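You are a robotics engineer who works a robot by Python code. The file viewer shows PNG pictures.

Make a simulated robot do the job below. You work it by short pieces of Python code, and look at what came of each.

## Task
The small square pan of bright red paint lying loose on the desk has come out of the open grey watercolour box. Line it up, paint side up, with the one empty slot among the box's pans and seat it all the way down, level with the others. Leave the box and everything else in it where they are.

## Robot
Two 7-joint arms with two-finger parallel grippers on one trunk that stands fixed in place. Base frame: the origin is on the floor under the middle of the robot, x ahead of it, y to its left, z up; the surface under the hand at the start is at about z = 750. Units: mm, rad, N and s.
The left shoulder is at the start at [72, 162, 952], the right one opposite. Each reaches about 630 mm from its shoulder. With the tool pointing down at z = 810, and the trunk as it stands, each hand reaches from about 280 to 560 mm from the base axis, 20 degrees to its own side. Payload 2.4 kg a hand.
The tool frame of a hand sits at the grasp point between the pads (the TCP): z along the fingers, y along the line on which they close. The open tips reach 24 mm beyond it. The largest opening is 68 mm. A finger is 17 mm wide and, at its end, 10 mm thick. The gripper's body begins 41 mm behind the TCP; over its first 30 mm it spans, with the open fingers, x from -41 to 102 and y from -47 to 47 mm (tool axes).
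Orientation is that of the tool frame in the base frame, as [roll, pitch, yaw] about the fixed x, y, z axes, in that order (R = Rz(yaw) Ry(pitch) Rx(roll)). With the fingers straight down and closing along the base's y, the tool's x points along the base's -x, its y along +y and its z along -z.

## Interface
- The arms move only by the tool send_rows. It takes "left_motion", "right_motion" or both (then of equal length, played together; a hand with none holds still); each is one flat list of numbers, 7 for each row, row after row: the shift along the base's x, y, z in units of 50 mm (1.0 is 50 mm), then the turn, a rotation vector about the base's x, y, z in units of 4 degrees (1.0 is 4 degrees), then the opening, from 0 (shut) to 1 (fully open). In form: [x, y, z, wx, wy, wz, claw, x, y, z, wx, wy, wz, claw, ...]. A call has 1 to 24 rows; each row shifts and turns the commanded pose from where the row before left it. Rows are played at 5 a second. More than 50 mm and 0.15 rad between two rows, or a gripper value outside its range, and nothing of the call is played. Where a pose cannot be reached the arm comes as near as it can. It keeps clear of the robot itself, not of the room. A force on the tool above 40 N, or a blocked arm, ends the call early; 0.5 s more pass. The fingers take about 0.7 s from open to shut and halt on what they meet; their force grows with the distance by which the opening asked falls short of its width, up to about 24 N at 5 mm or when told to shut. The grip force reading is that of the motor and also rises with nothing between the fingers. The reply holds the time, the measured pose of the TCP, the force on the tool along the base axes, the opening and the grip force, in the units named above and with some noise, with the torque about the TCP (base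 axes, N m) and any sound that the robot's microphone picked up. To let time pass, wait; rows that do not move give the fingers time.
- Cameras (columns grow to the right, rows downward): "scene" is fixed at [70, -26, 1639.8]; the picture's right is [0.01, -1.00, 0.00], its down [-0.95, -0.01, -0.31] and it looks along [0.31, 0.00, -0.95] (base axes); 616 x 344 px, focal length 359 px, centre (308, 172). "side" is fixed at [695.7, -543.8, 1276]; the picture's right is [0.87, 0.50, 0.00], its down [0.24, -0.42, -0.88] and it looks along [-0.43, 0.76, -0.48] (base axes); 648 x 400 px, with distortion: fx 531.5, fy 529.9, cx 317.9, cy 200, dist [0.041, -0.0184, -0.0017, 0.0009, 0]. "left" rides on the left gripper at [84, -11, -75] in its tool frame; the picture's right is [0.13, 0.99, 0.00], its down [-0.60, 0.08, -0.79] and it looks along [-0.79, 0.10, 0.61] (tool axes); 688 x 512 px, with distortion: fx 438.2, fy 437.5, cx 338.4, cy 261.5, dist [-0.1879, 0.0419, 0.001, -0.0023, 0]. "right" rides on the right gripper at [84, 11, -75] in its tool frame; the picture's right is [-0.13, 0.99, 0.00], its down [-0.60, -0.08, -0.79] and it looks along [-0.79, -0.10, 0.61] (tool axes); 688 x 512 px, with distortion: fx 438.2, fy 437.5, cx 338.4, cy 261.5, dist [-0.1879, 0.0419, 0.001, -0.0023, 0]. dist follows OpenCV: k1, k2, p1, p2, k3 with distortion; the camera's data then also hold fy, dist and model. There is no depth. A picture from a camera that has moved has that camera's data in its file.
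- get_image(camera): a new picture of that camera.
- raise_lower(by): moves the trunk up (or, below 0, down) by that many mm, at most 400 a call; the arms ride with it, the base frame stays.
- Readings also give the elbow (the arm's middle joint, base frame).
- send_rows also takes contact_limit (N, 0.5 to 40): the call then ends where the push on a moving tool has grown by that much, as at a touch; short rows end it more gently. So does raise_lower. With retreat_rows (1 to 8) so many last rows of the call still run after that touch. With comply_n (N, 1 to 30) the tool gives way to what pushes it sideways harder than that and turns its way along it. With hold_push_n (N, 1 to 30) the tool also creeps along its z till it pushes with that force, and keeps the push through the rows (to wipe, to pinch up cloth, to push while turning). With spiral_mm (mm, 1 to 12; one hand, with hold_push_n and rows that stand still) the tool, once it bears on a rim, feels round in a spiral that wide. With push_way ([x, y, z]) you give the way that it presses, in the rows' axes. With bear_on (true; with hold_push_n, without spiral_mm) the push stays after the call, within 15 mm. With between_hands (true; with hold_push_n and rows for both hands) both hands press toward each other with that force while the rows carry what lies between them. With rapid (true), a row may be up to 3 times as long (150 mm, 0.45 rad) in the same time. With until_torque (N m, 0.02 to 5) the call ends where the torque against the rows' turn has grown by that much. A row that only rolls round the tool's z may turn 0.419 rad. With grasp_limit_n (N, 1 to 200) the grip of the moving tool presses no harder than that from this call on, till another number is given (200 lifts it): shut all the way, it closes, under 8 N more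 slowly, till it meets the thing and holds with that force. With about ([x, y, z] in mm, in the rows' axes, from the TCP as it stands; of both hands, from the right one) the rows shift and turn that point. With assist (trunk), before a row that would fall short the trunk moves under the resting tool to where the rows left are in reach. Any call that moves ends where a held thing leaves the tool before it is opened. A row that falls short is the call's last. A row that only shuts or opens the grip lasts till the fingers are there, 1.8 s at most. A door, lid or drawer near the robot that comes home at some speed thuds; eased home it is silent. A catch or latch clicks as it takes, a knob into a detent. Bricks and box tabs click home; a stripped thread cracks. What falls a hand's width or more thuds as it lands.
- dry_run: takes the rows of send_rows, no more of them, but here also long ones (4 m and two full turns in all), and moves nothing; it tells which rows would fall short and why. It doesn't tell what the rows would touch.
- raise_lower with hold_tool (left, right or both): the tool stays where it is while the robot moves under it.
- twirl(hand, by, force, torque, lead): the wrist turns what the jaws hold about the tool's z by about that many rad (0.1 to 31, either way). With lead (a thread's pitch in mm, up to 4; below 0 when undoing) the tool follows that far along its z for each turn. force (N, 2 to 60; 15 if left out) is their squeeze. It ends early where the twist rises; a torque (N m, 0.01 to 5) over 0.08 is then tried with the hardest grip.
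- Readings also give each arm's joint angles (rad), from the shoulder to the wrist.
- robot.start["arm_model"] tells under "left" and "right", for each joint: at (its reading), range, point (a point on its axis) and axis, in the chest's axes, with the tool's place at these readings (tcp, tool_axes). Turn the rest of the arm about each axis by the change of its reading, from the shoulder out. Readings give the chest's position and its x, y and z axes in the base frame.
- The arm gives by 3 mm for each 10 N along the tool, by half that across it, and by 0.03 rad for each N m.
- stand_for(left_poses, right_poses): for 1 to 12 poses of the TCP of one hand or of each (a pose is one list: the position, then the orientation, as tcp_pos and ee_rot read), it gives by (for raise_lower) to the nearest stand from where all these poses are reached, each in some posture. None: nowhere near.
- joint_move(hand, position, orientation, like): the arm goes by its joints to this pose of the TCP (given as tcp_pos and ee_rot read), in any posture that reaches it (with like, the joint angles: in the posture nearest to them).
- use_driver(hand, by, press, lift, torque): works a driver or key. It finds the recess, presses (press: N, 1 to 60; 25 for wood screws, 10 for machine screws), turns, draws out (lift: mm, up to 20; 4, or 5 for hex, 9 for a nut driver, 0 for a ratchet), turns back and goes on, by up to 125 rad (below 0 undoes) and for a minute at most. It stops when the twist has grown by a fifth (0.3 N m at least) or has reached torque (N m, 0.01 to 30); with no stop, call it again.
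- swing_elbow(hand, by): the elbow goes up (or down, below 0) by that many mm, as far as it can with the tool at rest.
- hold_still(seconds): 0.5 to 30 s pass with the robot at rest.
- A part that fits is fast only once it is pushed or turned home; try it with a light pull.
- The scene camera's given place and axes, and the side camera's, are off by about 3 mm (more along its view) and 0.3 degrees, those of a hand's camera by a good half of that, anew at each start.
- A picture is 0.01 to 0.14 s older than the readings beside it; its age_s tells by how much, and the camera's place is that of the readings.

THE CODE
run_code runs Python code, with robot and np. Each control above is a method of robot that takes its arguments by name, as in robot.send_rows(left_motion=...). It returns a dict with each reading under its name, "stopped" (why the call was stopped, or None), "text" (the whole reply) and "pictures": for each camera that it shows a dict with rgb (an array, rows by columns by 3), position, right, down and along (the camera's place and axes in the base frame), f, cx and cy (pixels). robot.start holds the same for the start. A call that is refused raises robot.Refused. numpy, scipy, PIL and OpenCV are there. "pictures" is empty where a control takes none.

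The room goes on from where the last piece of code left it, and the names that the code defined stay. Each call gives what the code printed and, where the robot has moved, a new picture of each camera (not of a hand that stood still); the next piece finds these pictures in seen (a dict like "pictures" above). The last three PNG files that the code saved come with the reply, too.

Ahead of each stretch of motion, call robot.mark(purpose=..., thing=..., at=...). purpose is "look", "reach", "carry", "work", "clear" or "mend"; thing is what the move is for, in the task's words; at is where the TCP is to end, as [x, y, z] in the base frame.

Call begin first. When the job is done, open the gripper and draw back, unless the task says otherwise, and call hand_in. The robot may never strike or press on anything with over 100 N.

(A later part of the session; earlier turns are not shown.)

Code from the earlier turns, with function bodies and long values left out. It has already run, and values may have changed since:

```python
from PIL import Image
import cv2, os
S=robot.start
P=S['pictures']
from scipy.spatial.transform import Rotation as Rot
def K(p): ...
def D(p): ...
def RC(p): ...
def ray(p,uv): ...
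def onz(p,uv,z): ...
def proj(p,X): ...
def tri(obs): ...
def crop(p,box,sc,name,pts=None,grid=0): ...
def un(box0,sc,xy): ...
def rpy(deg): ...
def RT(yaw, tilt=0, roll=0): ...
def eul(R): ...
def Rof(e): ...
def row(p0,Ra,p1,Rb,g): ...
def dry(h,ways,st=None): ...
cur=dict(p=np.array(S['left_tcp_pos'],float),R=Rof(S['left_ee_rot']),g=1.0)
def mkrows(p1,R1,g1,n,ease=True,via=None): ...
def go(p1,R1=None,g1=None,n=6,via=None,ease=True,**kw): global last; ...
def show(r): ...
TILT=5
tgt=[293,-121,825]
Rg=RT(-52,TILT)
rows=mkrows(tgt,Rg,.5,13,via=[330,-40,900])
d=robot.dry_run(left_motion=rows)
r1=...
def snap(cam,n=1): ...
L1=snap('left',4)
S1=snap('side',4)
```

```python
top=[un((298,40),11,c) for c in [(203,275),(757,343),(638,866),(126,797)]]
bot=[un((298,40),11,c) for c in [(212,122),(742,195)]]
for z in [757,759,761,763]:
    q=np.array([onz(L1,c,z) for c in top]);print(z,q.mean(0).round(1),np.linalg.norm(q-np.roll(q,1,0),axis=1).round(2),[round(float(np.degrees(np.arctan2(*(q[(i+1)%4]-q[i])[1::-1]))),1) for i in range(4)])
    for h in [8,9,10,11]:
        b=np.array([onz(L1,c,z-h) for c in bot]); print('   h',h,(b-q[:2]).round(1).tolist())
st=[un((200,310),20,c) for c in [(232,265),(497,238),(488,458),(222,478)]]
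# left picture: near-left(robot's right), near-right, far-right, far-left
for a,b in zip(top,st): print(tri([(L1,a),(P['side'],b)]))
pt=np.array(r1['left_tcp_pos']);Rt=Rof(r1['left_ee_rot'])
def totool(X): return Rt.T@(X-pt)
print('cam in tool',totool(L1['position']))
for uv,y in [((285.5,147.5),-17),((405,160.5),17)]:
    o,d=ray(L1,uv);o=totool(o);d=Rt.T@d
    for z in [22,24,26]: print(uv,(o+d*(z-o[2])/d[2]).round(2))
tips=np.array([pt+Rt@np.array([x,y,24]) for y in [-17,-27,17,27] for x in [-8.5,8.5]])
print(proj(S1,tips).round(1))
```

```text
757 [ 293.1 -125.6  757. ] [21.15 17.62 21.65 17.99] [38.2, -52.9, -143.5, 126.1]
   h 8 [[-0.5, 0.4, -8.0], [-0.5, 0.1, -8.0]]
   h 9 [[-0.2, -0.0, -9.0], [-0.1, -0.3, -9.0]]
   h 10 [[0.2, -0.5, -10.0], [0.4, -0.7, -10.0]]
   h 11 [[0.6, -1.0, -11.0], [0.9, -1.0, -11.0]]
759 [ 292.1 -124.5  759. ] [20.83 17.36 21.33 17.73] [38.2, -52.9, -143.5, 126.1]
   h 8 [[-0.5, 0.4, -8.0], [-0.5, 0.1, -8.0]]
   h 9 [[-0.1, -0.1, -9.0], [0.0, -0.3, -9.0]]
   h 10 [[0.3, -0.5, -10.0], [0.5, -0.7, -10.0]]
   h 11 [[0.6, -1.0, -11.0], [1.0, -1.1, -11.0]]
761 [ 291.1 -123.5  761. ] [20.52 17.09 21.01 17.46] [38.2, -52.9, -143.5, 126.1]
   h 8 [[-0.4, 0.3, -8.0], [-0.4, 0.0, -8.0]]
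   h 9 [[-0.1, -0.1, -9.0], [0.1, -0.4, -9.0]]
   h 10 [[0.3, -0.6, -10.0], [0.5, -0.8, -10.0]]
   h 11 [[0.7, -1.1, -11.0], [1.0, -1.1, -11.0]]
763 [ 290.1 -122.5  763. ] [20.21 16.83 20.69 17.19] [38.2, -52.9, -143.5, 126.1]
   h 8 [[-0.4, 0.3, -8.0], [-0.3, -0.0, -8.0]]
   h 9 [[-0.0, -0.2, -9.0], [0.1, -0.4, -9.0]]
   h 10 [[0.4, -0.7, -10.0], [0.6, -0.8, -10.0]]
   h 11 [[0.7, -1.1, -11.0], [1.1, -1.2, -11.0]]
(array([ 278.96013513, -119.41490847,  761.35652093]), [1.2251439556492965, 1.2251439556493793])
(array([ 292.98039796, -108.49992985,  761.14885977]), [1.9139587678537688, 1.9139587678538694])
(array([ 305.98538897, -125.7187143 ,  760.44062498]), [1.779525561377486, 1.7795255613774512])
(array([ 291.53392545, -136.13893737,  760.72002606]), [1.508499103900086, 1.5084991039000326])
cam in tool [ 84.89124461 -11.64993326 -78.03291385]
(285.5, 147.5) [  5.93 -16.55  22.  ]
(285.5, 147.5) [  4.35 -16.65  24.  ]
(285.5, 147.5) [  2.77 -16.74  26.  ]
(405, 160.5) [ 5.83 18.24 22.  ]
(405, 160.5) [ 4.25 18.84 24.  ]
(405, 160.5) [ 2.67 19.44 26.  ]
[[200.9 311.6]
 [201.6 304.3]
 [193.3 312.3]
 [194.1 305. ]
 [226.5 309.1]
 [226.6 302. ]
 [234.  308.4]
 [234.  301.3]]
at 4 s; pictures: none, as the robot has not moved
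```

```python
print(L1['r'].keys())
print({k:v for k,v in seen['left'].items() if k!='rgb'})
print(r1['pictures'].keys())
for i in range(3):
    p=robot.get_image(camera='left')['pictures']['left'];print(p['position'],p['along'])
AM=S['arm_model']['left']
def fk(r):
    q=np.array(r['left_joint angles']);T=np.eye(4)
    for i in range(7):
        a=np.array(AM['axis'][i]);pp=np.array(AM['point'][i]);Rr=Rot.from_rotvec(a/np.linalg.norm(a)*(q[i]-AM['at'][i])).as_matrix()
        M=np.eye(4);M[:3,:3]=Rr;M[:3,3]=pp-Rr@pp;T=T@M
    x=T[:3,:3]@np.array(AM['tcp'])+T[:3,3]
    return np.array(r['chest position'])+np.array(r['chest axes']).T@x
print(fk(S),S['left_tcp_pos']);print(fk(r1),r1['left_tcp_pos'])
```

```text
dict_keys(['stopped', 'text', 'taken', 'pictures'])
{'position': array([225.2, -55.3, 892. ]), 'right': array([ 0.6997,  0.7142, -0.0152]), 'down': array([ 0.3914, -0.3656,  0.8445]), 'along': array([ 0.5976, -0.5969, -0.5353]), 'f': 438.2, 'cx': 338.4, 'cy': 261.5, 'fy': 437.5, 'dist': array([-0.1879,  0.0419,  0.001 , -0.0023,  0.    ]), 'model': 'radial', 'age_s': 0.033}
dict_keys([])
[225.2 -55.3 892. ] [ 0.5976 -0.5969 -0.5353]
[225.2 -55.3 892. ] [ 0.5976 -0.5969 -0.5353]
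[225.2 -55.3 892. ] [ 0.5976 -0.5969 -0.5353]
[ 394.85288625  142.71011613 1090.22924763] [401.8, 143.1, 1087.9]
[ 286.6488401  -118.18852731  824.78723612] [290.7, -120.1, 821.7]
at 4 s; pictures: none, as the robot has not moved
```

```python
CAM=np.array([84,-11,-75.])
def rel(d,R1=None,g1=None,n=4,**kw): return go(cur['p']+np.array(d,float),R1,g1,n,**kw)
def camtcp(p,r=None):
    R=Rof((r or last)['left_ee_rot']); return p['position']-R@CAM
robot.mark(purpose='reach',thing='red paint pan',at=[289,-123,780])
r2=rel([-0.8,-3.1,-29],RT(-53,TILT),0.42,n=4)
L2=snap('left',4);S2=snap('side',4)
print(L2['position'],camtcp(L2),fk(r2))
crop(L2,(260,70,440,200),6,'a.png',grid=10)
crop(S2,(185,290,255,350),14,'c.png',grid=10)
```

```text
stopped None t 4.8 pos [290.9, -122.6, 794.8] rot err deg [ 0.03 -0.02 -0.14] F [-0.5, 0.8, 0.6] T [-0.02, 0.0, 0.0] w 28.5 ff 0.1
[226.7 -58.1 862.4] [ 289.63516731 -123.65085916  794.98895062] [ 286.46013342 -121.83114167  796.23287998]
at 5 s; pictures: scene, left, side, a.png, c.png
```

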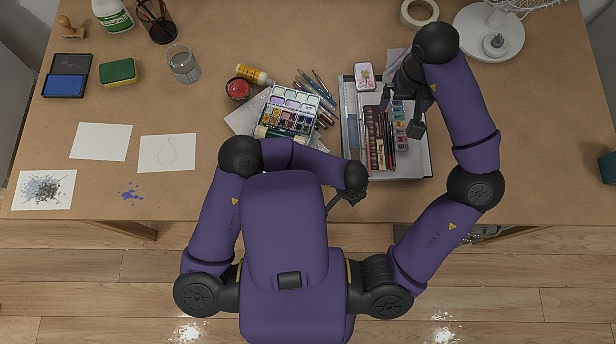

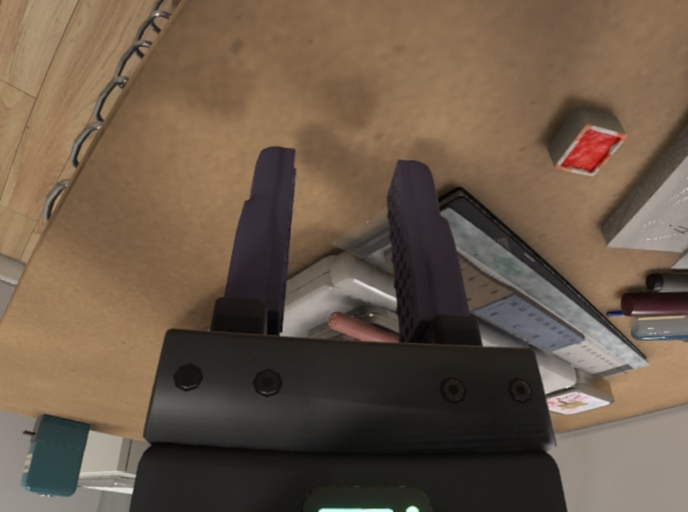

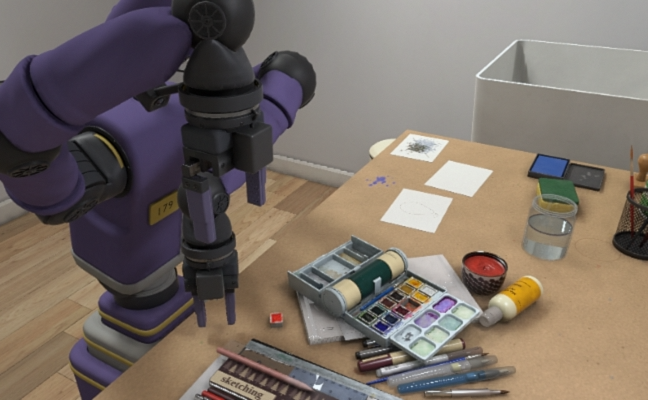

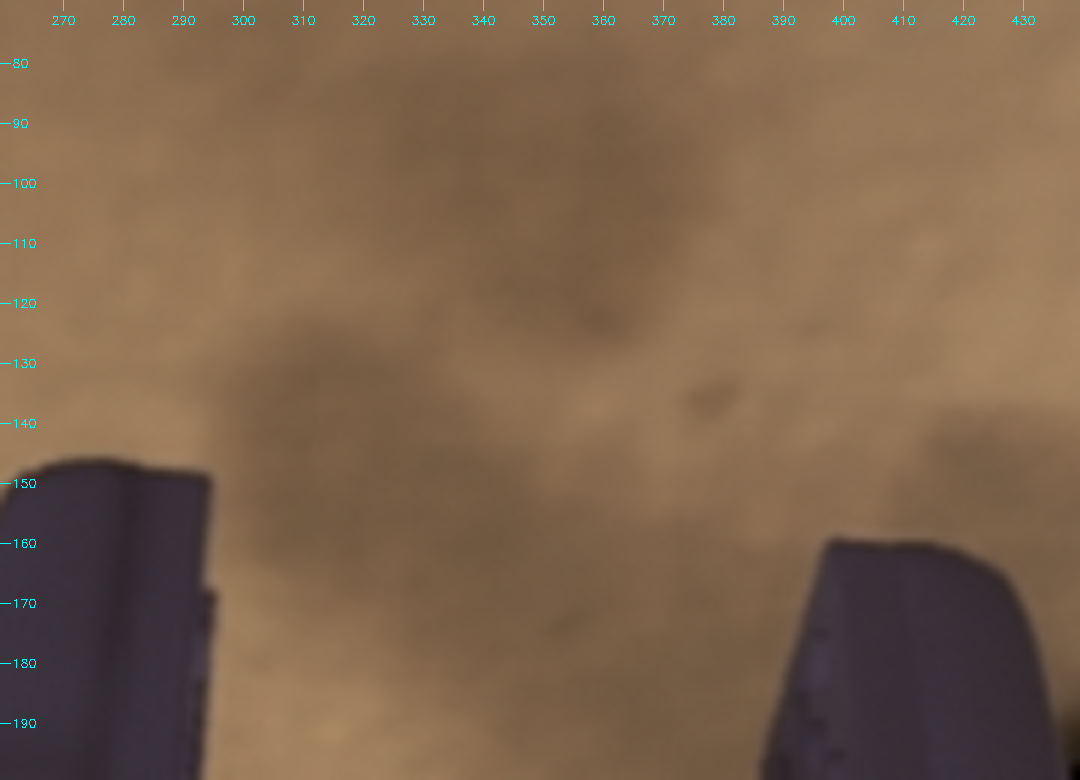

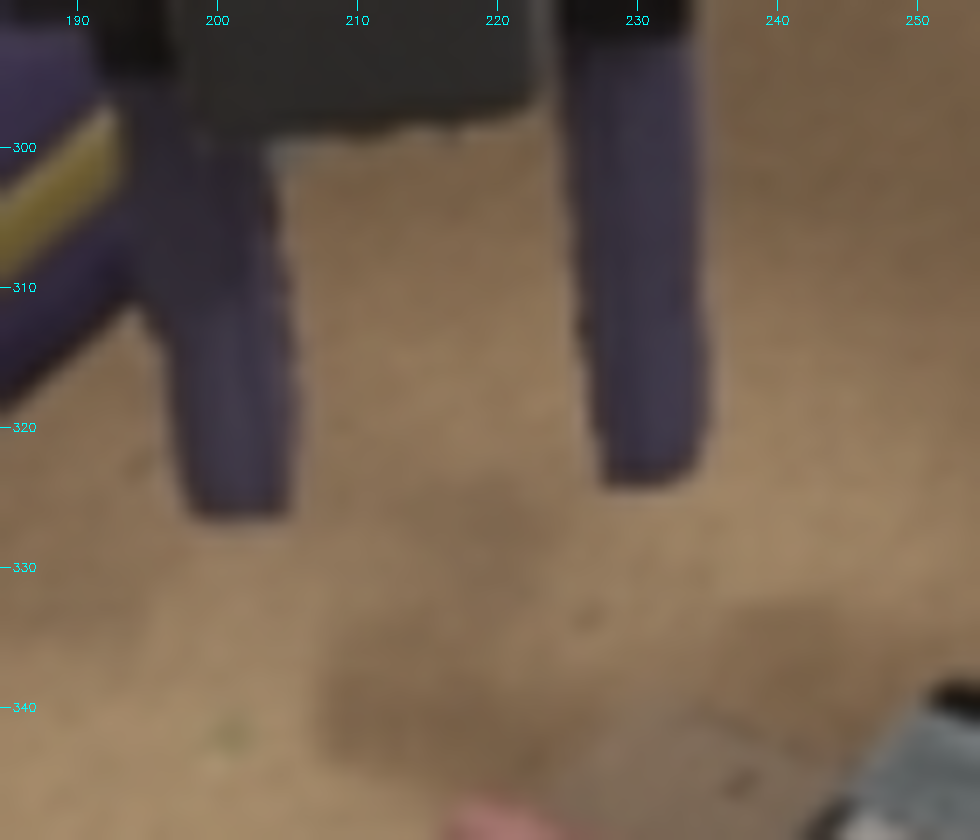

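```python
print(r2['text'])
L2b=snap('left',4);S2b=snap('side',4);C2=snap('scene',3)
crop(L2b,(535,90,640,190),9,'a.png',grid=10)
crop(S2b,(250,285,330,350),12,'b.png',grid=10)
d=np.abs(S2b['rgb'].astype(int)-S1['rgb'].astype(int)).max(2)
Image.fromarray(np.clip(d*4,0,255).astype(np.uint8)).resize((1296,800)).save('c.png')
print(np.abs(L2b['rgb'].astype(int)-L2['rgb'].astype(int))[90:190,535:640].max())
```

```text
time_s: 4.8
left_tcp_pos: [290.9, -122.6, 794.8]
left_ee_rot: [3.141, 0.087, 2.214]
left_contact_force: [-0.5, 0.8, 0.6]
left_wrist_torque: [-0.02, 0.0, 0.0]
left_gripper_width: 28.5
left_finger_force: 0.1
left_joint angles: [2.311, -0.204, -1.962, 1.716, -1.136, 0.995, -2.351]
left_elbow: [274.6, 88.5, 1060.7]
right_tcp_pos: [405.1, -206.9, 1035.5]
right_ee_rot: [3.14, 0.0, 3.14]
right_contact_force: [0.1, 0.3, 0.7]
right_wrist_torque: [-0.02, -0.03, -0.01]
right_gripper_width: 68.2
right_finger_force: 0.2
right_joint angles: [2.601, 0.63, -1.876, 1.148, -1.047, 2.011, -2.606]
right_elbow: [219.3, -285.3, 1099.0]
left joints allow a turn about the tool's z of: [0.698, -1.571]
trunk travel left (down, up): [-168.0, 681.0]
chest position: [58.1, -1.0, 955.5]
chest axes: [[0.9764, 0.0004, -0.2161], [0.0, 1.0, 0.0019], [0.2161, -0.0019, 0.9764]]
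4
at 5 s; pictures: a.png, b.png, c.png
```

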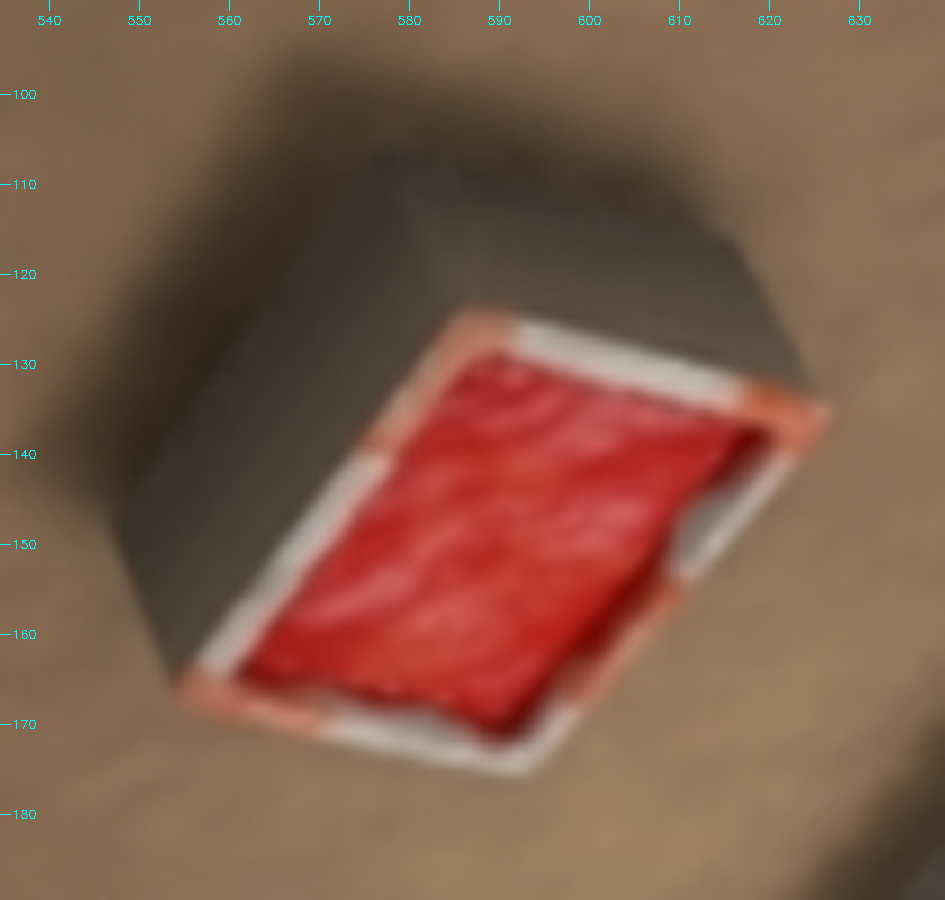

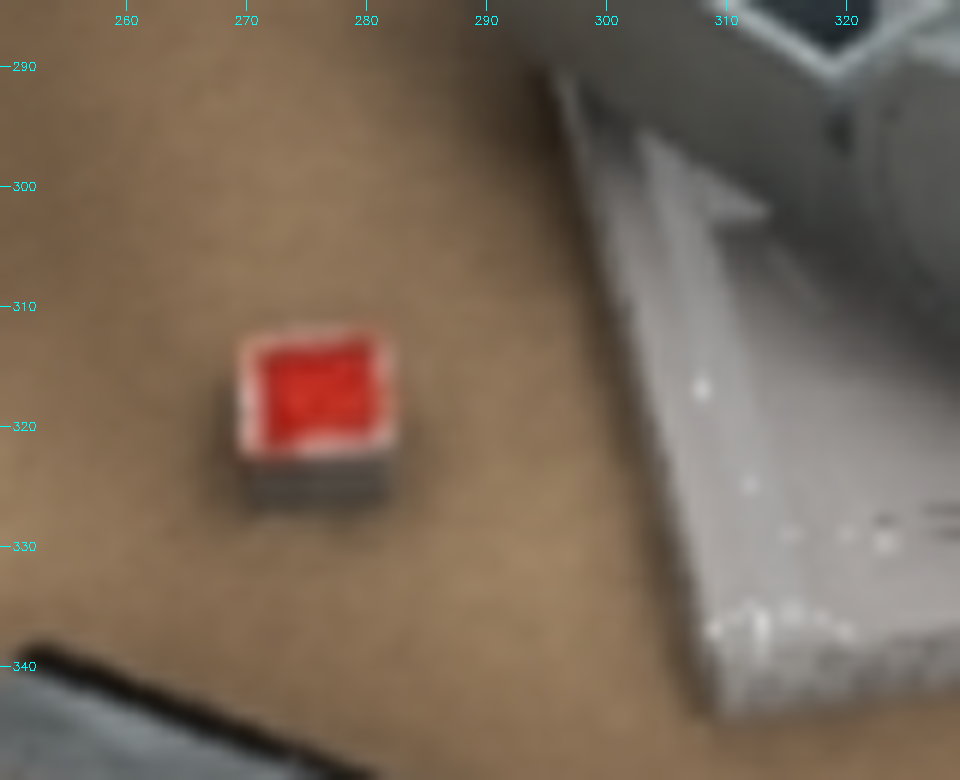

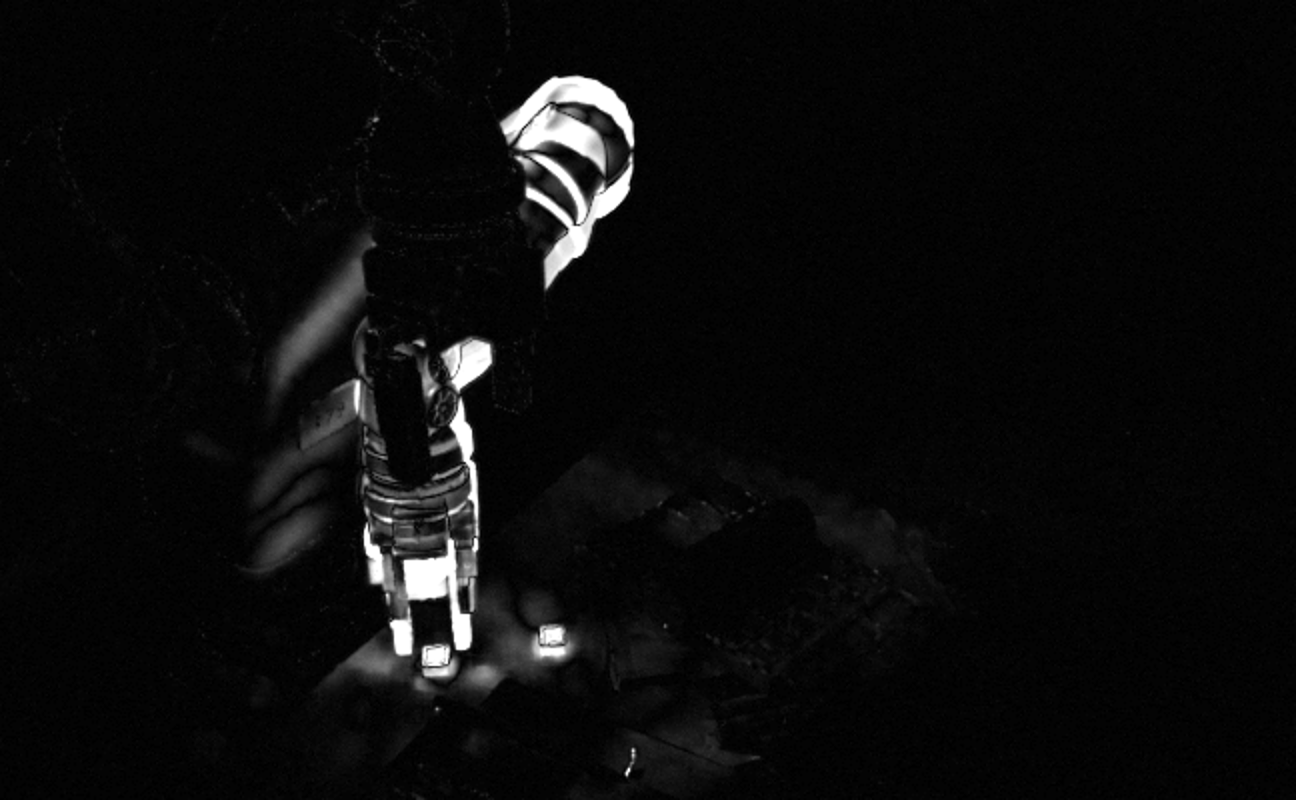

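```python
top2=[un((535,90),9,c) for c in [(465,305),(838,405),(525,779),(173,699)]]
bot2=[un((535,90),9,c) for c in [(378,143),(735,240),(108,525)]]
for z in [759,761,763]:
    q=np.array([onz(L2b,c,z) for c in top2]);print(z,q.mean(0).round(1),np.linalg.norm(q-np.roll(q,1,0),axis=1).round(2),[round(float(np.degrees(np.arctan2(*(q[(i+1)%4]-q[i])[1::-1]))),1) for i in range(4)])
    for h in [8,9,10,11]:
        b=np.array([onz(L2b,c,z-h) for c in bot2]); print('   h',h,((b-q[[0,1,3]])@Rot.from_euler('z',-53,degrees=True).as_matrix())[:,:2].round(1).tolist())
def redc(p,box):
    x0,y0,x1,y1=box;a=p['rgb'][y0:y1,x0:x1].astype(float)
    w=np.clip((a[...,0]-a[...,1])/(a[...,0]+a[...,1]+1)-0.2,0,.45)
    yy,xx=np.mgrid[y0:y1,x0:x1];return ((w*xx).sum()/w.sum(),(w*yy).sum()/w.sum())
cs1=redc(S1,(205,315,230,340));cs2=redc(S2b,(262,305,290,330));cl1=redc(L1,(300,55,375,125));cl2=redc(L2b,(545,115,635,185))
print(cs1,cs2,onz(S1,cs1,762),onz(S2b,cs2,762),onz(S2b,cs2,762)-onz(S1,cs1,762))
print(tri([(L1,cl1),(S1,cs1)]),tri([(L2b,cl2),(S2b,cs2)]))
print('pad corner',onz(S2b,(309,343),750),onz(S2b,(296,295),750),'lid corner',onz(S2b,(289,272),785))
```

```text
759 [350.2 -66.8 759. ] [20.07 17.02 20.4  17.05] [34.6, -55.2, -146.5, 124.7]
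   h 8 [[-0.5, -0.8], [-0.6, -1.5], [-1.3, -1.0]]
   h 9 [[0.1, -0.1], [0.0, -0.6], [-0.5, -0.3]]
   h 10 [[0.7, 0.7], [0.6, 0.4], [0.3, 0.5]]
   h 11 [[1.4, 1.4], [1.3, 1.3], [1.1, 1.2]]
761 [347.8 -66.6 761. ] [19.68 16.69 20.   16.72] [34.6, -55.2, -146.5, 124.7]
   h 8 [[-0.4, -0.7], [-0.5, -1.3], [-1.1, -0.9]]
   h 9 [[0.2, 0.1], [0.1, -0.4], [-0.3, -0.2]]
   h 10 [[0.8, 0.8], [0.8, 0.5], [0.5, 0.6]]
   h 11 [[1.5, 1.6], [1.4, 1.4], [1.3, 1.3]]
763 [345.5 -66.5 763. ] [19.29 16.36 19.61 16.39] [34.6, -55.2, -146.5, 124.7]
   h 8 [[-0.3, -0.6], [-0.4, -1.1], [-1.0, -0.8]]
   h 9 [[0.3, 0.2], [0.2, -0.2], [-0.2, -0.0]]
   h 10 [[1.0, 0.9], [0.9, 0.7], [0.6, 0.7]]
   h 11 [[1.6, 1.7], [1.5, 1.6], [1.4, 1.5]]
(np.float64(217.4616674437503), np.float64(327.2783311897024)) (np.float64(275.9996821561898), np.float64(317.2238855064284)) [ 294.12218976 -122.00880596  762.        ] [353.56750982 -64.42325483 762.        ] [59.44532006 57.58555113  0.        ]
(array([ 292.00171696, -122.09588296,  760.75558517]), [1.5958070117110887, 1.5958070117110217]) (array([351.66935694, -64.89852012, 759.59361406]), [2.26235797700188, 2.26235797700178])
pad corner [414.22184322 -74.6024337  750.        ] [344.16944813   4.63436678 750.        ] lid corner [329.01246772  10.00700268 785.        ]
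at 5 s; pictures: none, as the robot has not moved
```

```python
tgt=cur['p']+np.array([57.9,58.2,0]);via=cur['p']+np.array([32,32,18])
print(robot.dry_run(left_motion=mkrows(tgt,RT(-55.6,TILT),.42,6,via=via)+[0,0,-.4,0,0,0,.42])['text'])
robot.mark(purpose='reach',thing='red paint pan',at=[348,-65,780])
r3=go(tgt,RT(-55.6,TILT),.42,6,via=via)
L3=snap('left',4);S3=snap('side',4)
print(L3['position'],camtcp(L3),fk(r3))
crop(L3,(260,70,440,200),6,'a.png',grid=10)
crop(S3,(240,280,310,340),14,'c.png',grid=10)
```

```text
every row is in reach
stopped None t 6.5 pos [346.4, -65.4, 796.3] rot err deg [-0.12  0.1   0.21] F [0.4, 0.6, 0.3] T [-0.02, 0.0, -0.01] w 28.5 ff 0.0
[286.2   2.2 863.9] [346.37485332 -65.94855887 796.54451802] [342.84043859 -63.91499962 798.35695978]
at 6 s; pictures: scene, left, side, a.png, c.png
```

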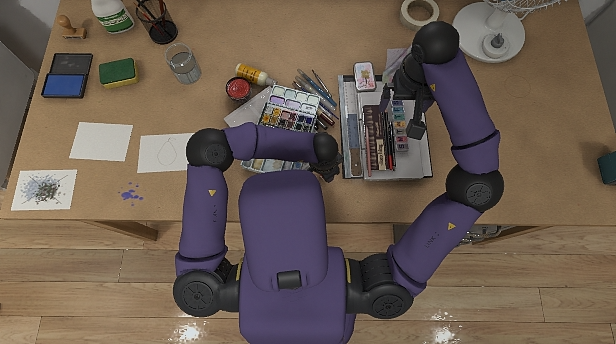

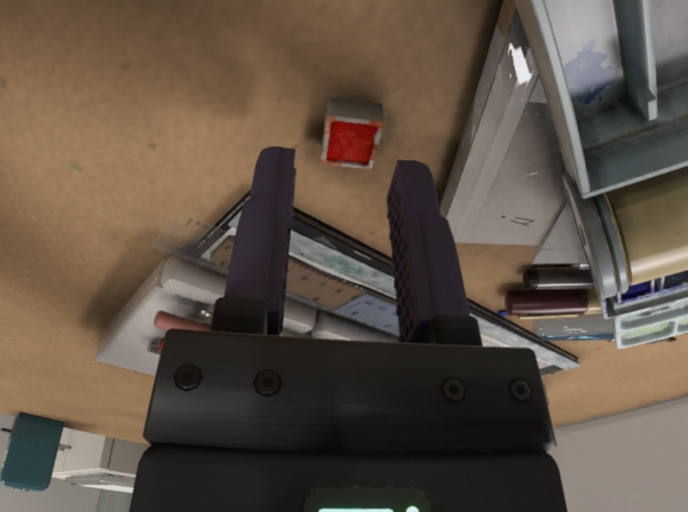

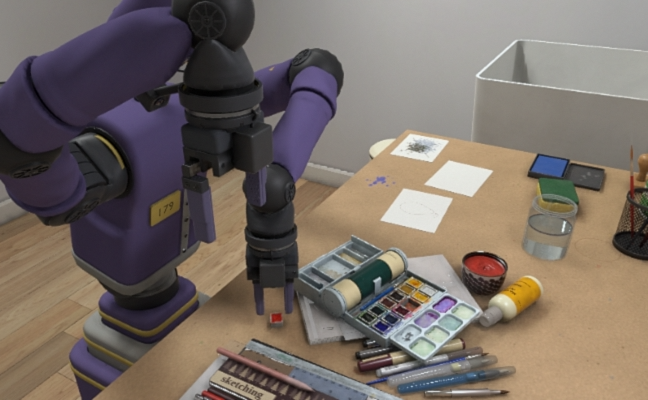

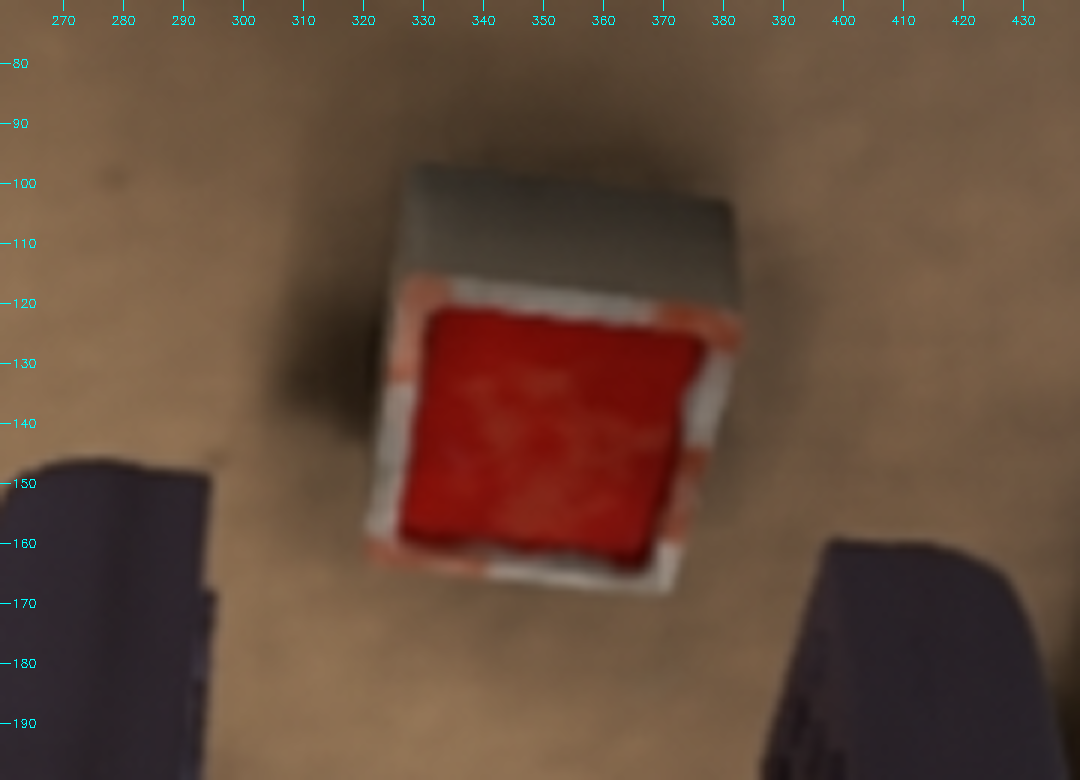

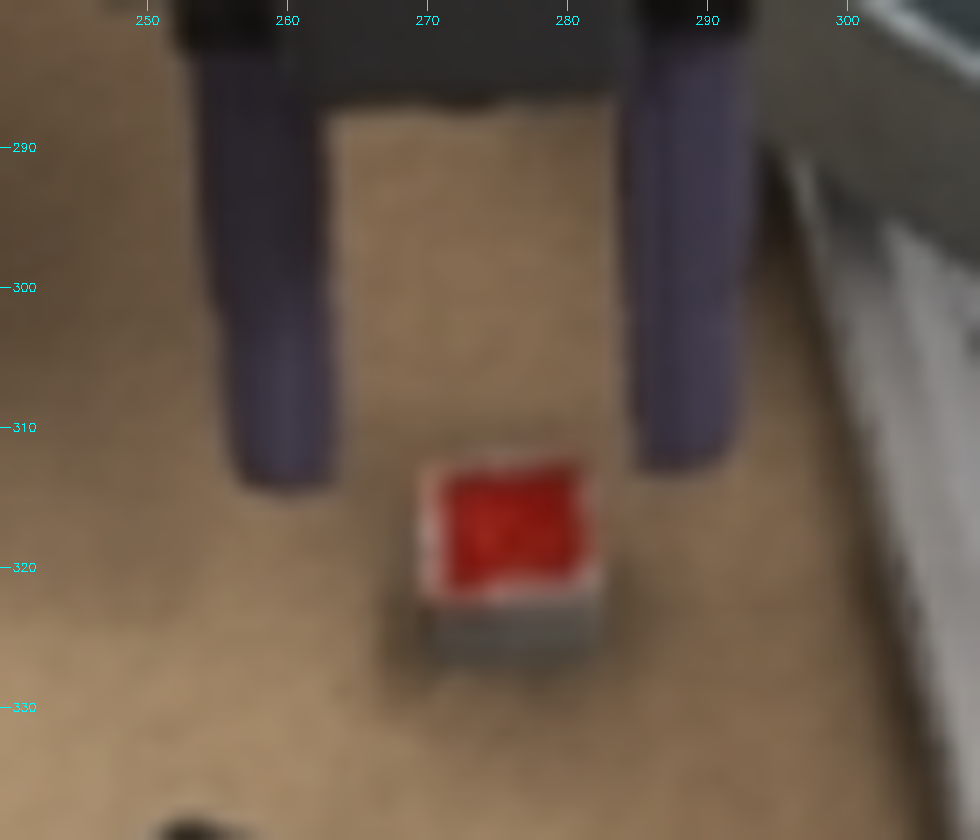

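```python
top3=[un((260,70),6,c) for c in [(402,272),(745,313),(672,596),(362,565)]]
bot3=[un((260,70),6,c) for c in [(410,160),(734,201)]]
Q=[]
for a,b in zip(top2,top3):
    X,e=tri([(L2b,a),(L3,b)]);Q.append(X);print(X.round(2),np.round(e,2))
Q=np.array(Q);print(Q.mean(0),np.linalg.norm(Q-np.roll(Q,1,0),axis=1))
for a,b in zip(bot2,bot3):
    X,e=tri([(L2b,a),(L3,b)]);print('bot',X.round(2),np.round(e,2))
# camera axes in the tool frame, averaged
Rs=[Rot.from_matrix(Rof(r['left_ee_rot']).T@RC(p).T) for r,p in [(S,P['left']),(r1,L1),(r2,L2),(r3,L3)]]
Rtc=Rot.concatenate(Rs).mean().as_matrix();print(Rtc.T.round(4))
def tool(p):
    R=RC(p).T@Rtc.T; return p['position']-R@CAM,R
t3,R3=tool(L3);print(t3)
for z in [759,760,761,762]:
    q=np.array([onz(L3,c,z) for c in top3]);print(z,q.mean(0).round(1),np.linalg.norm(q-np.roll(q,1,0),axis=1).round(2),[round(float(np.degrees(np.arctan2(*(q[(i+1)%4]-q[i])[1::-1]))),1) for i in range(4)],(R3.T@(q.mean(0)-t3)).round(1))
for uv in [(294.3,148.8),(397.5,159.2)]:
    o,d=ray(L3,uv);o=R3.T@(o-t3);d=R3.T@d
    for z in [22,24,26]: print(uv,(o+d*(z-o[2])/d[2]).round(2))
print('side: pan centre meas',cs2,'pred',proj(S3,Q.mean(0)))
print('tips pred',proj(S3,[t3+R3@np.array([x,y,24]) for y in [-14.3,14.3] for x in [-8.5,-6]]).round(1),'meas (263.3,314.5) (285,313.3)')
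```

```text
[338.79 -63.51 758.02] [0.23 0.23]
[353.27 -53.75 757.8 ] [0.26 0.26]
[365.19 -70.72 757.71] [0.26 0.26]
[350.28 -80.23 758.27] [0.39 0.39]
[351.88223761 -67.0542344  757.94883386] [20.2848264  17.4610954  20.73583112 17.69180662]
bot [339.06 -63.61 748.53] [0.14 0.14]
bot [353.51 -54.07 748.03] [0.24 0.24]
[[ 1.299e-01  9.915e-01  2.000e-04]
 [-6.029e-01  7.920e-02 -7.939e-01]
 [-7.872e-01  1.030e-01  6.081e-01]]
[346.3434511  -65.84927651 796.41621486]
759 [351.5 -66.7 759. ] [20.59 17.28 20.44 17.43] [34.5, -55.0, -145.0, 124.6] [-0.3  3.8 37.6]
760 [350.9 -66.  760. ] [20.4  17.11 20.25 17.27] [34.5, -55.0, -145.0, 124.6] [ 0.5  3.7 36.5]
761 [350.2 -65.3 761. ] [20.2  16.95 20.05 17.1 ] [34.5, -55.0, -145.0, 124.6] [ 1.3  3.6 35.4]
762 [349.6 -64.7 762. ] [20.   16.79 19.86 16.93] [34.5, -55.0, -145.0, 124.6] [ 2.1  3.4 34.4]
(294.3, 148.8) [  7.56 -13.23  22.  ]
(294.3, 148.8) [  5.99 -13.28  24.  ]
(294.3, 148.8) [  4.41 -13.32  26.  ]
(397.5, 159.2) [ 7.75 15.81 22.  ]
(397.5, 159.2) [ 6.18 16.36 24.  ]
(397.5, 159.2) [ 4.61 16.91 26.  ]
side: pan centre meas (np.float64(275.9996821561898), np.float64(317.2238855064284)) pred [[274.10133557 320.08760055]]
tips pred [[260.7 315.6]
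 [260.7 314.5]
 [281.1 314.4]
 [281.1 313.4]] meas (263.3,314.5) (285,313.3)
at 6 s; pictures: none, as the robot has not moved
```

```python
def gam(p,g=0.5):
    q=dict(p);q['rgb']=(255*(p['rgb']/255.)**g).astype(np.uint8);return q
crop(gam(L1),(380,145,480,260),8,'a.png',grid=10)
crop(gam(P['left']),(430,155,530,270),8,'b.png',grid=10)
crop(gam(S3),(180,150,290,255),9,'c.png',grid=10)
```

```text
at 6 s; pictures: a.png, b.png, c.png
```

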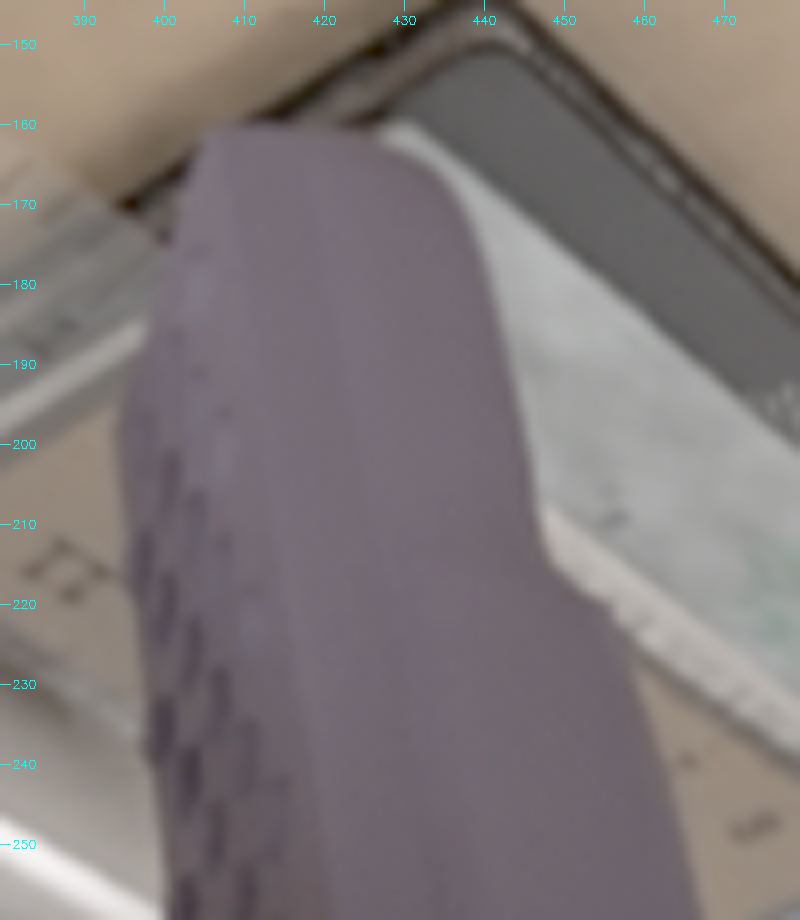

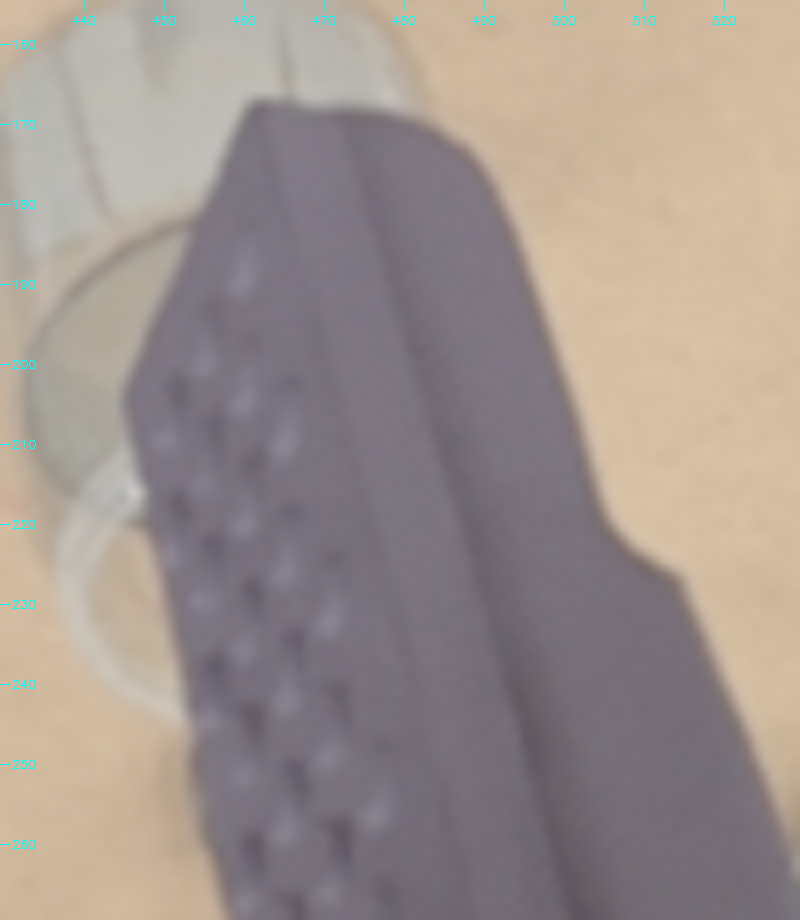

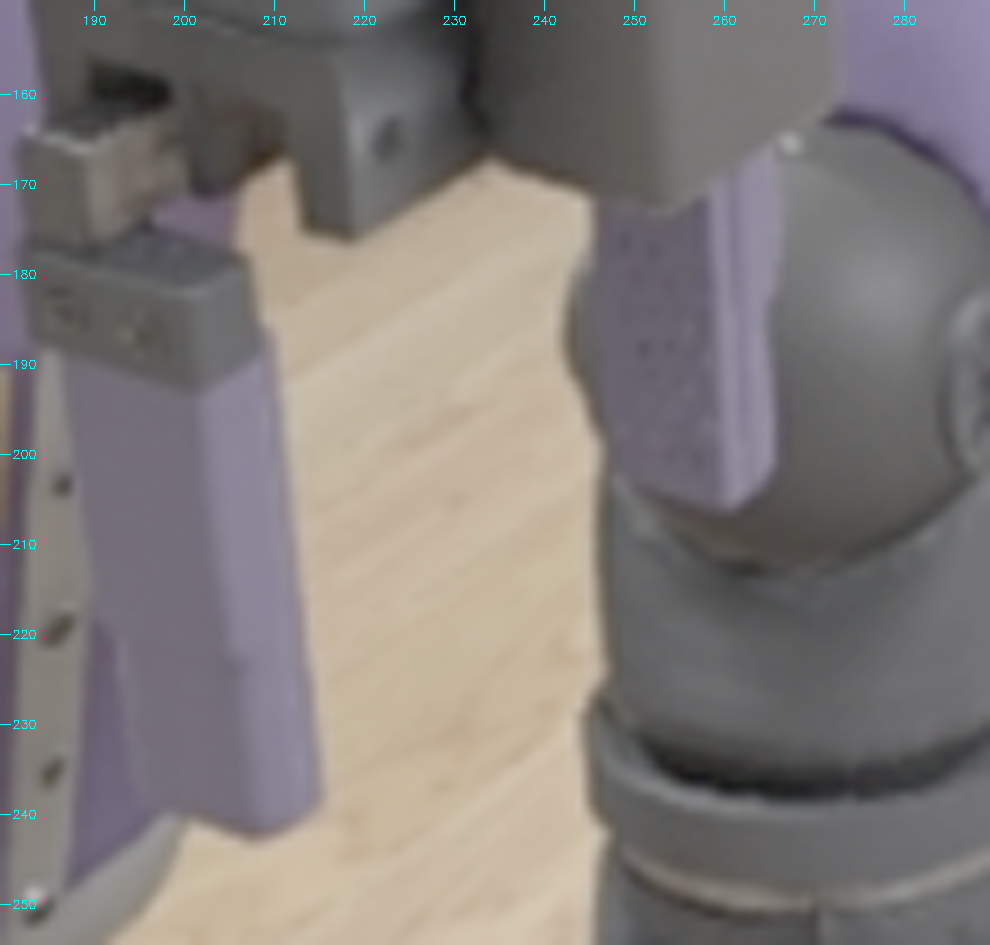

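```python
crop(gam(P['left']),(170,130,250,210),10,'a.png',grid=10)
def tray(uv):
    n=cv2.undistortPointsIter(np.array([[uv]],float),K(L3),D(L3),None,None,(3,100,1e-9))[0,0]
    return Rtc@np.array([n[0],n[1],1])
for nm,uv in [('near68',(460.3,166.8)),('far68',(444.8,204)),('near34',(405,160)),('far34',(393.6,197.5)),('L34',(285.5,147.5)),('near28',(397.5,159.2)),('L28',(294.3,148.8)),('L68',(226.3,143))]:
    d=tray(uv);print(nm,(CAM+d*(99)/d[2]).round(2))
```

```text
near68 [ 6.27 35.54 24.  ]
far68 [-9.5  35.75 24.  ]
near34 [ 6.21 18.59 24.  ]
far34 [-9.07 18.67 24.  ]
L34 [  6.15 -15.76  24.  ]
near28 [ 6.18 16.36 24.  ]
L28 [  5.99 -13.28  24.  ]
L68 [  5.95 -32.39  24.  ]
at 6 s; pictures: a.png
```

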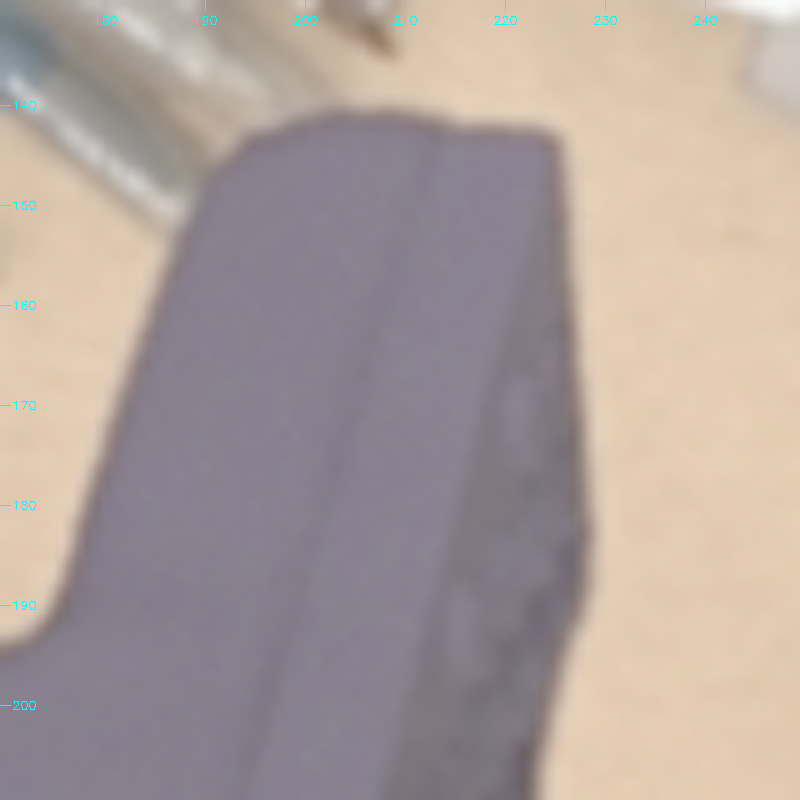

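```python
def fw(yaw): return np.array([np.cos(np.radians(yaw)),np.sin(np.radians(yaw)),0])
def lf(yaw): return np.array([-np.sin(np.radians(yaw)),np.cos(np.radians(yaw)),0])
UP=np.array([0,0,1.])
robot.mark(purpose='reach',thing='red paint pan',at=[348,-64,779])
r4=rel(-0.8*fw(-55.3)+2.1*lf(-55.3)-17.4*UP,RT(-55.4,TILT),n=4,contact_limit=4)
L4=snap('left',4);S4=snap('side',4)
print(tool(L4)[0],fk(r4))
crop(gam(L4,.7),(260,100,440,230),6,'a.png',grid=10)
crop(gam(S4,.7),(245,290,305,340),16,'c.png',grid=10)
```

```text
stopped None t 7.7 pos [349.1, -63.7, 777.8] rot err deg [-0.1   0.18  0.  ] F [-0.1, -1.2, 1.0] T [-0.02, 0.01, -0.01] w 28.5 ff 0.1
[348.37904602 -63.47606589 777.98587198] [344.86608793 -62.49523166 779.36018436]
at 8 s; pictures: scene, left, side, a.png, c.png
```

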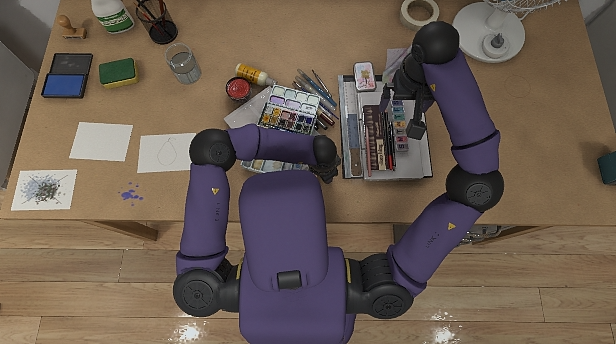

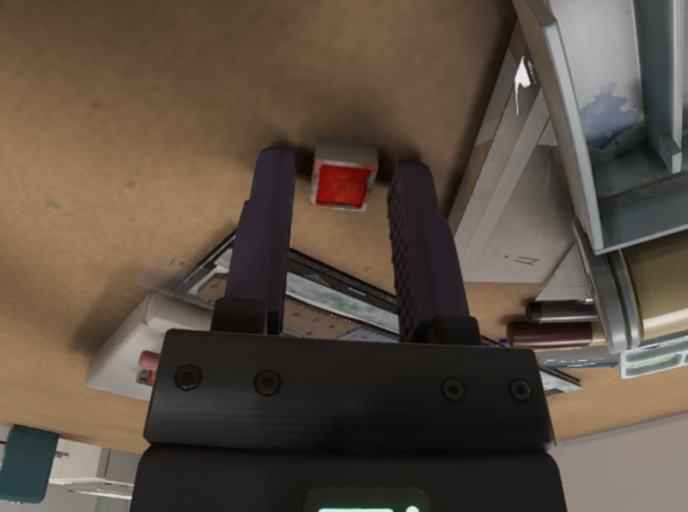

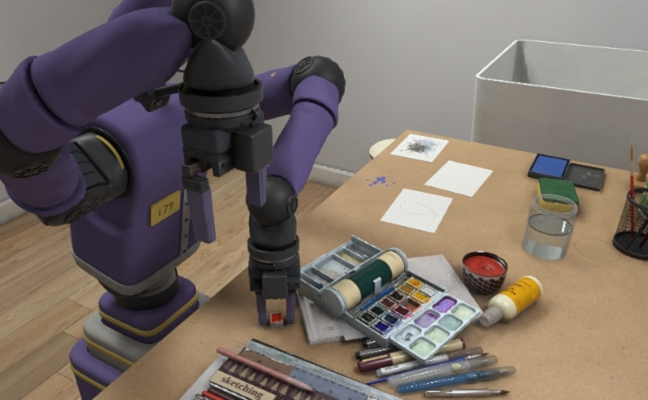

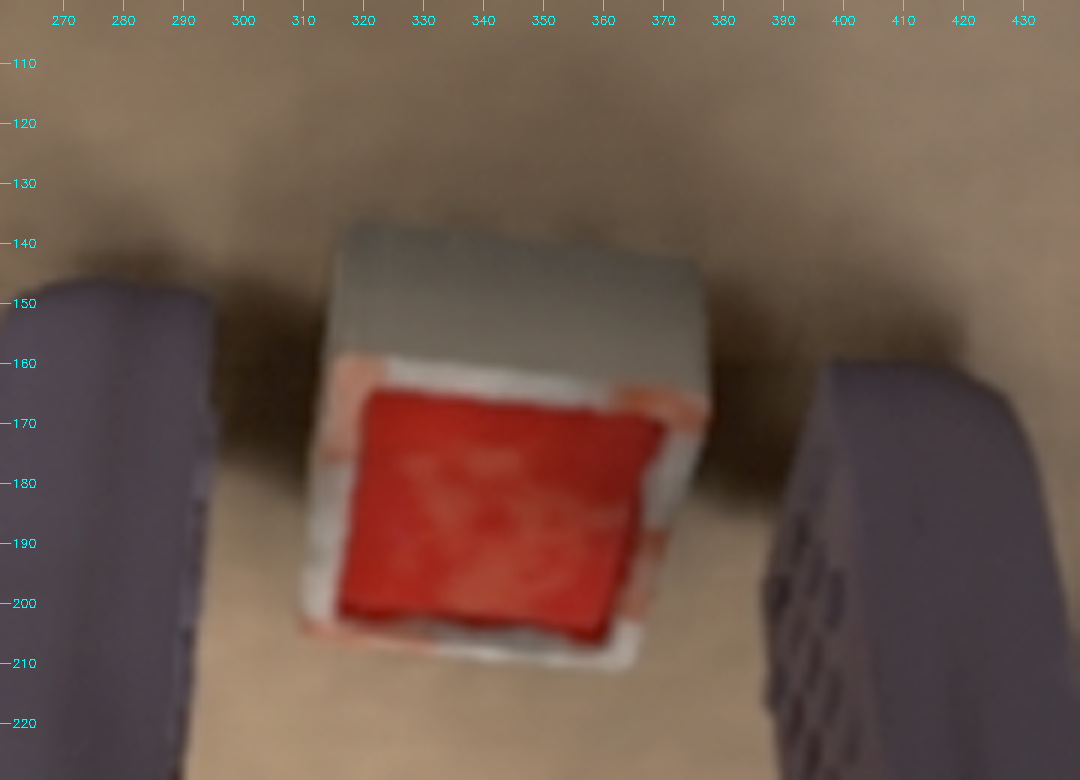

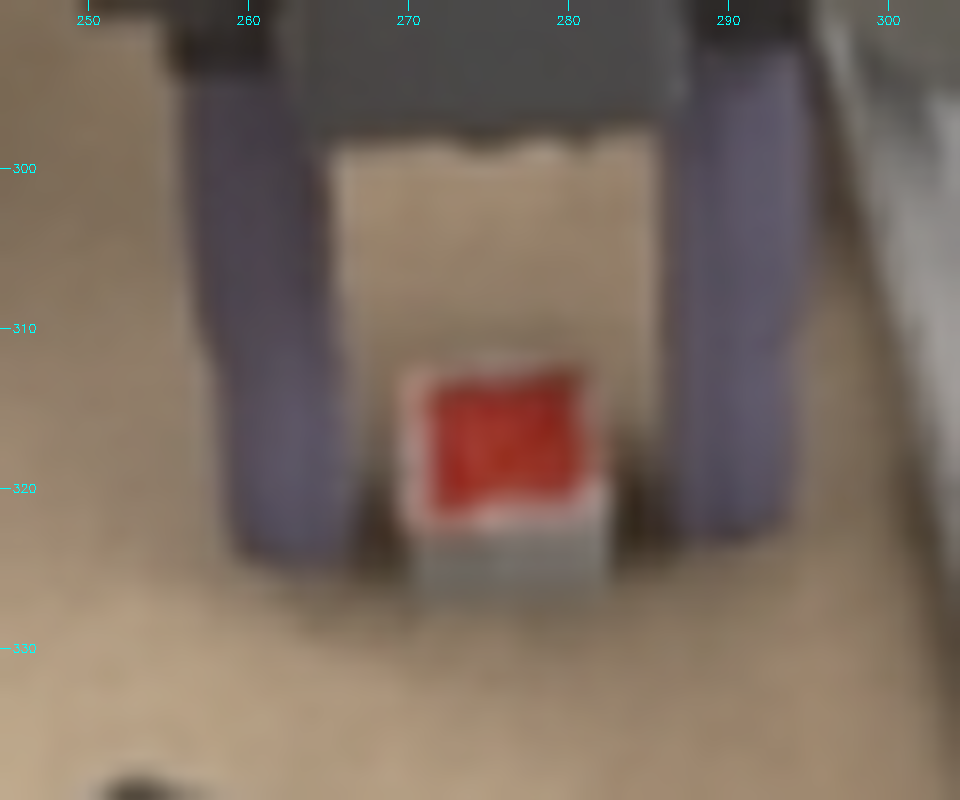

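```python
robot.mark(purpose='reach',thing='red paint pan',at=[348,-64,780])
rows=[0,0,1.7/50,0,0,0,.36]+[0,0,0,0,0,0,0.]*4
r5=last=robot.send_rows(left_motion=rows,grasp_limit_n=14);cur['p']=cur['p']+1.7*UP;cur['g']=0.;show(r5)
L5=snap('left',4);S5=snap('side',4)
print(tool(L5)[0],fk(r5))
crop(gam(L5,.7),(260,100,440,230),6,'a.png',grid=10)
crop(gam(S5,.7),(245,290,305,340),16,'c.png',grid=10)
```

```text
stopped None t 9.4 pos [349.5, -62.4, 778.0] rot err deg [ 0.13 -0.16 -0.14] F [-0.2, -0.8, -0.6] T [0.03, -0.04, -0.04] w 17.0 ff 13.1
[348.07536659 -63.5716516  780.15662297] [343.44209137 -62.68644538 781.81944477]
at 9 s; pictures: scene, left, side, a.png, c.png
```

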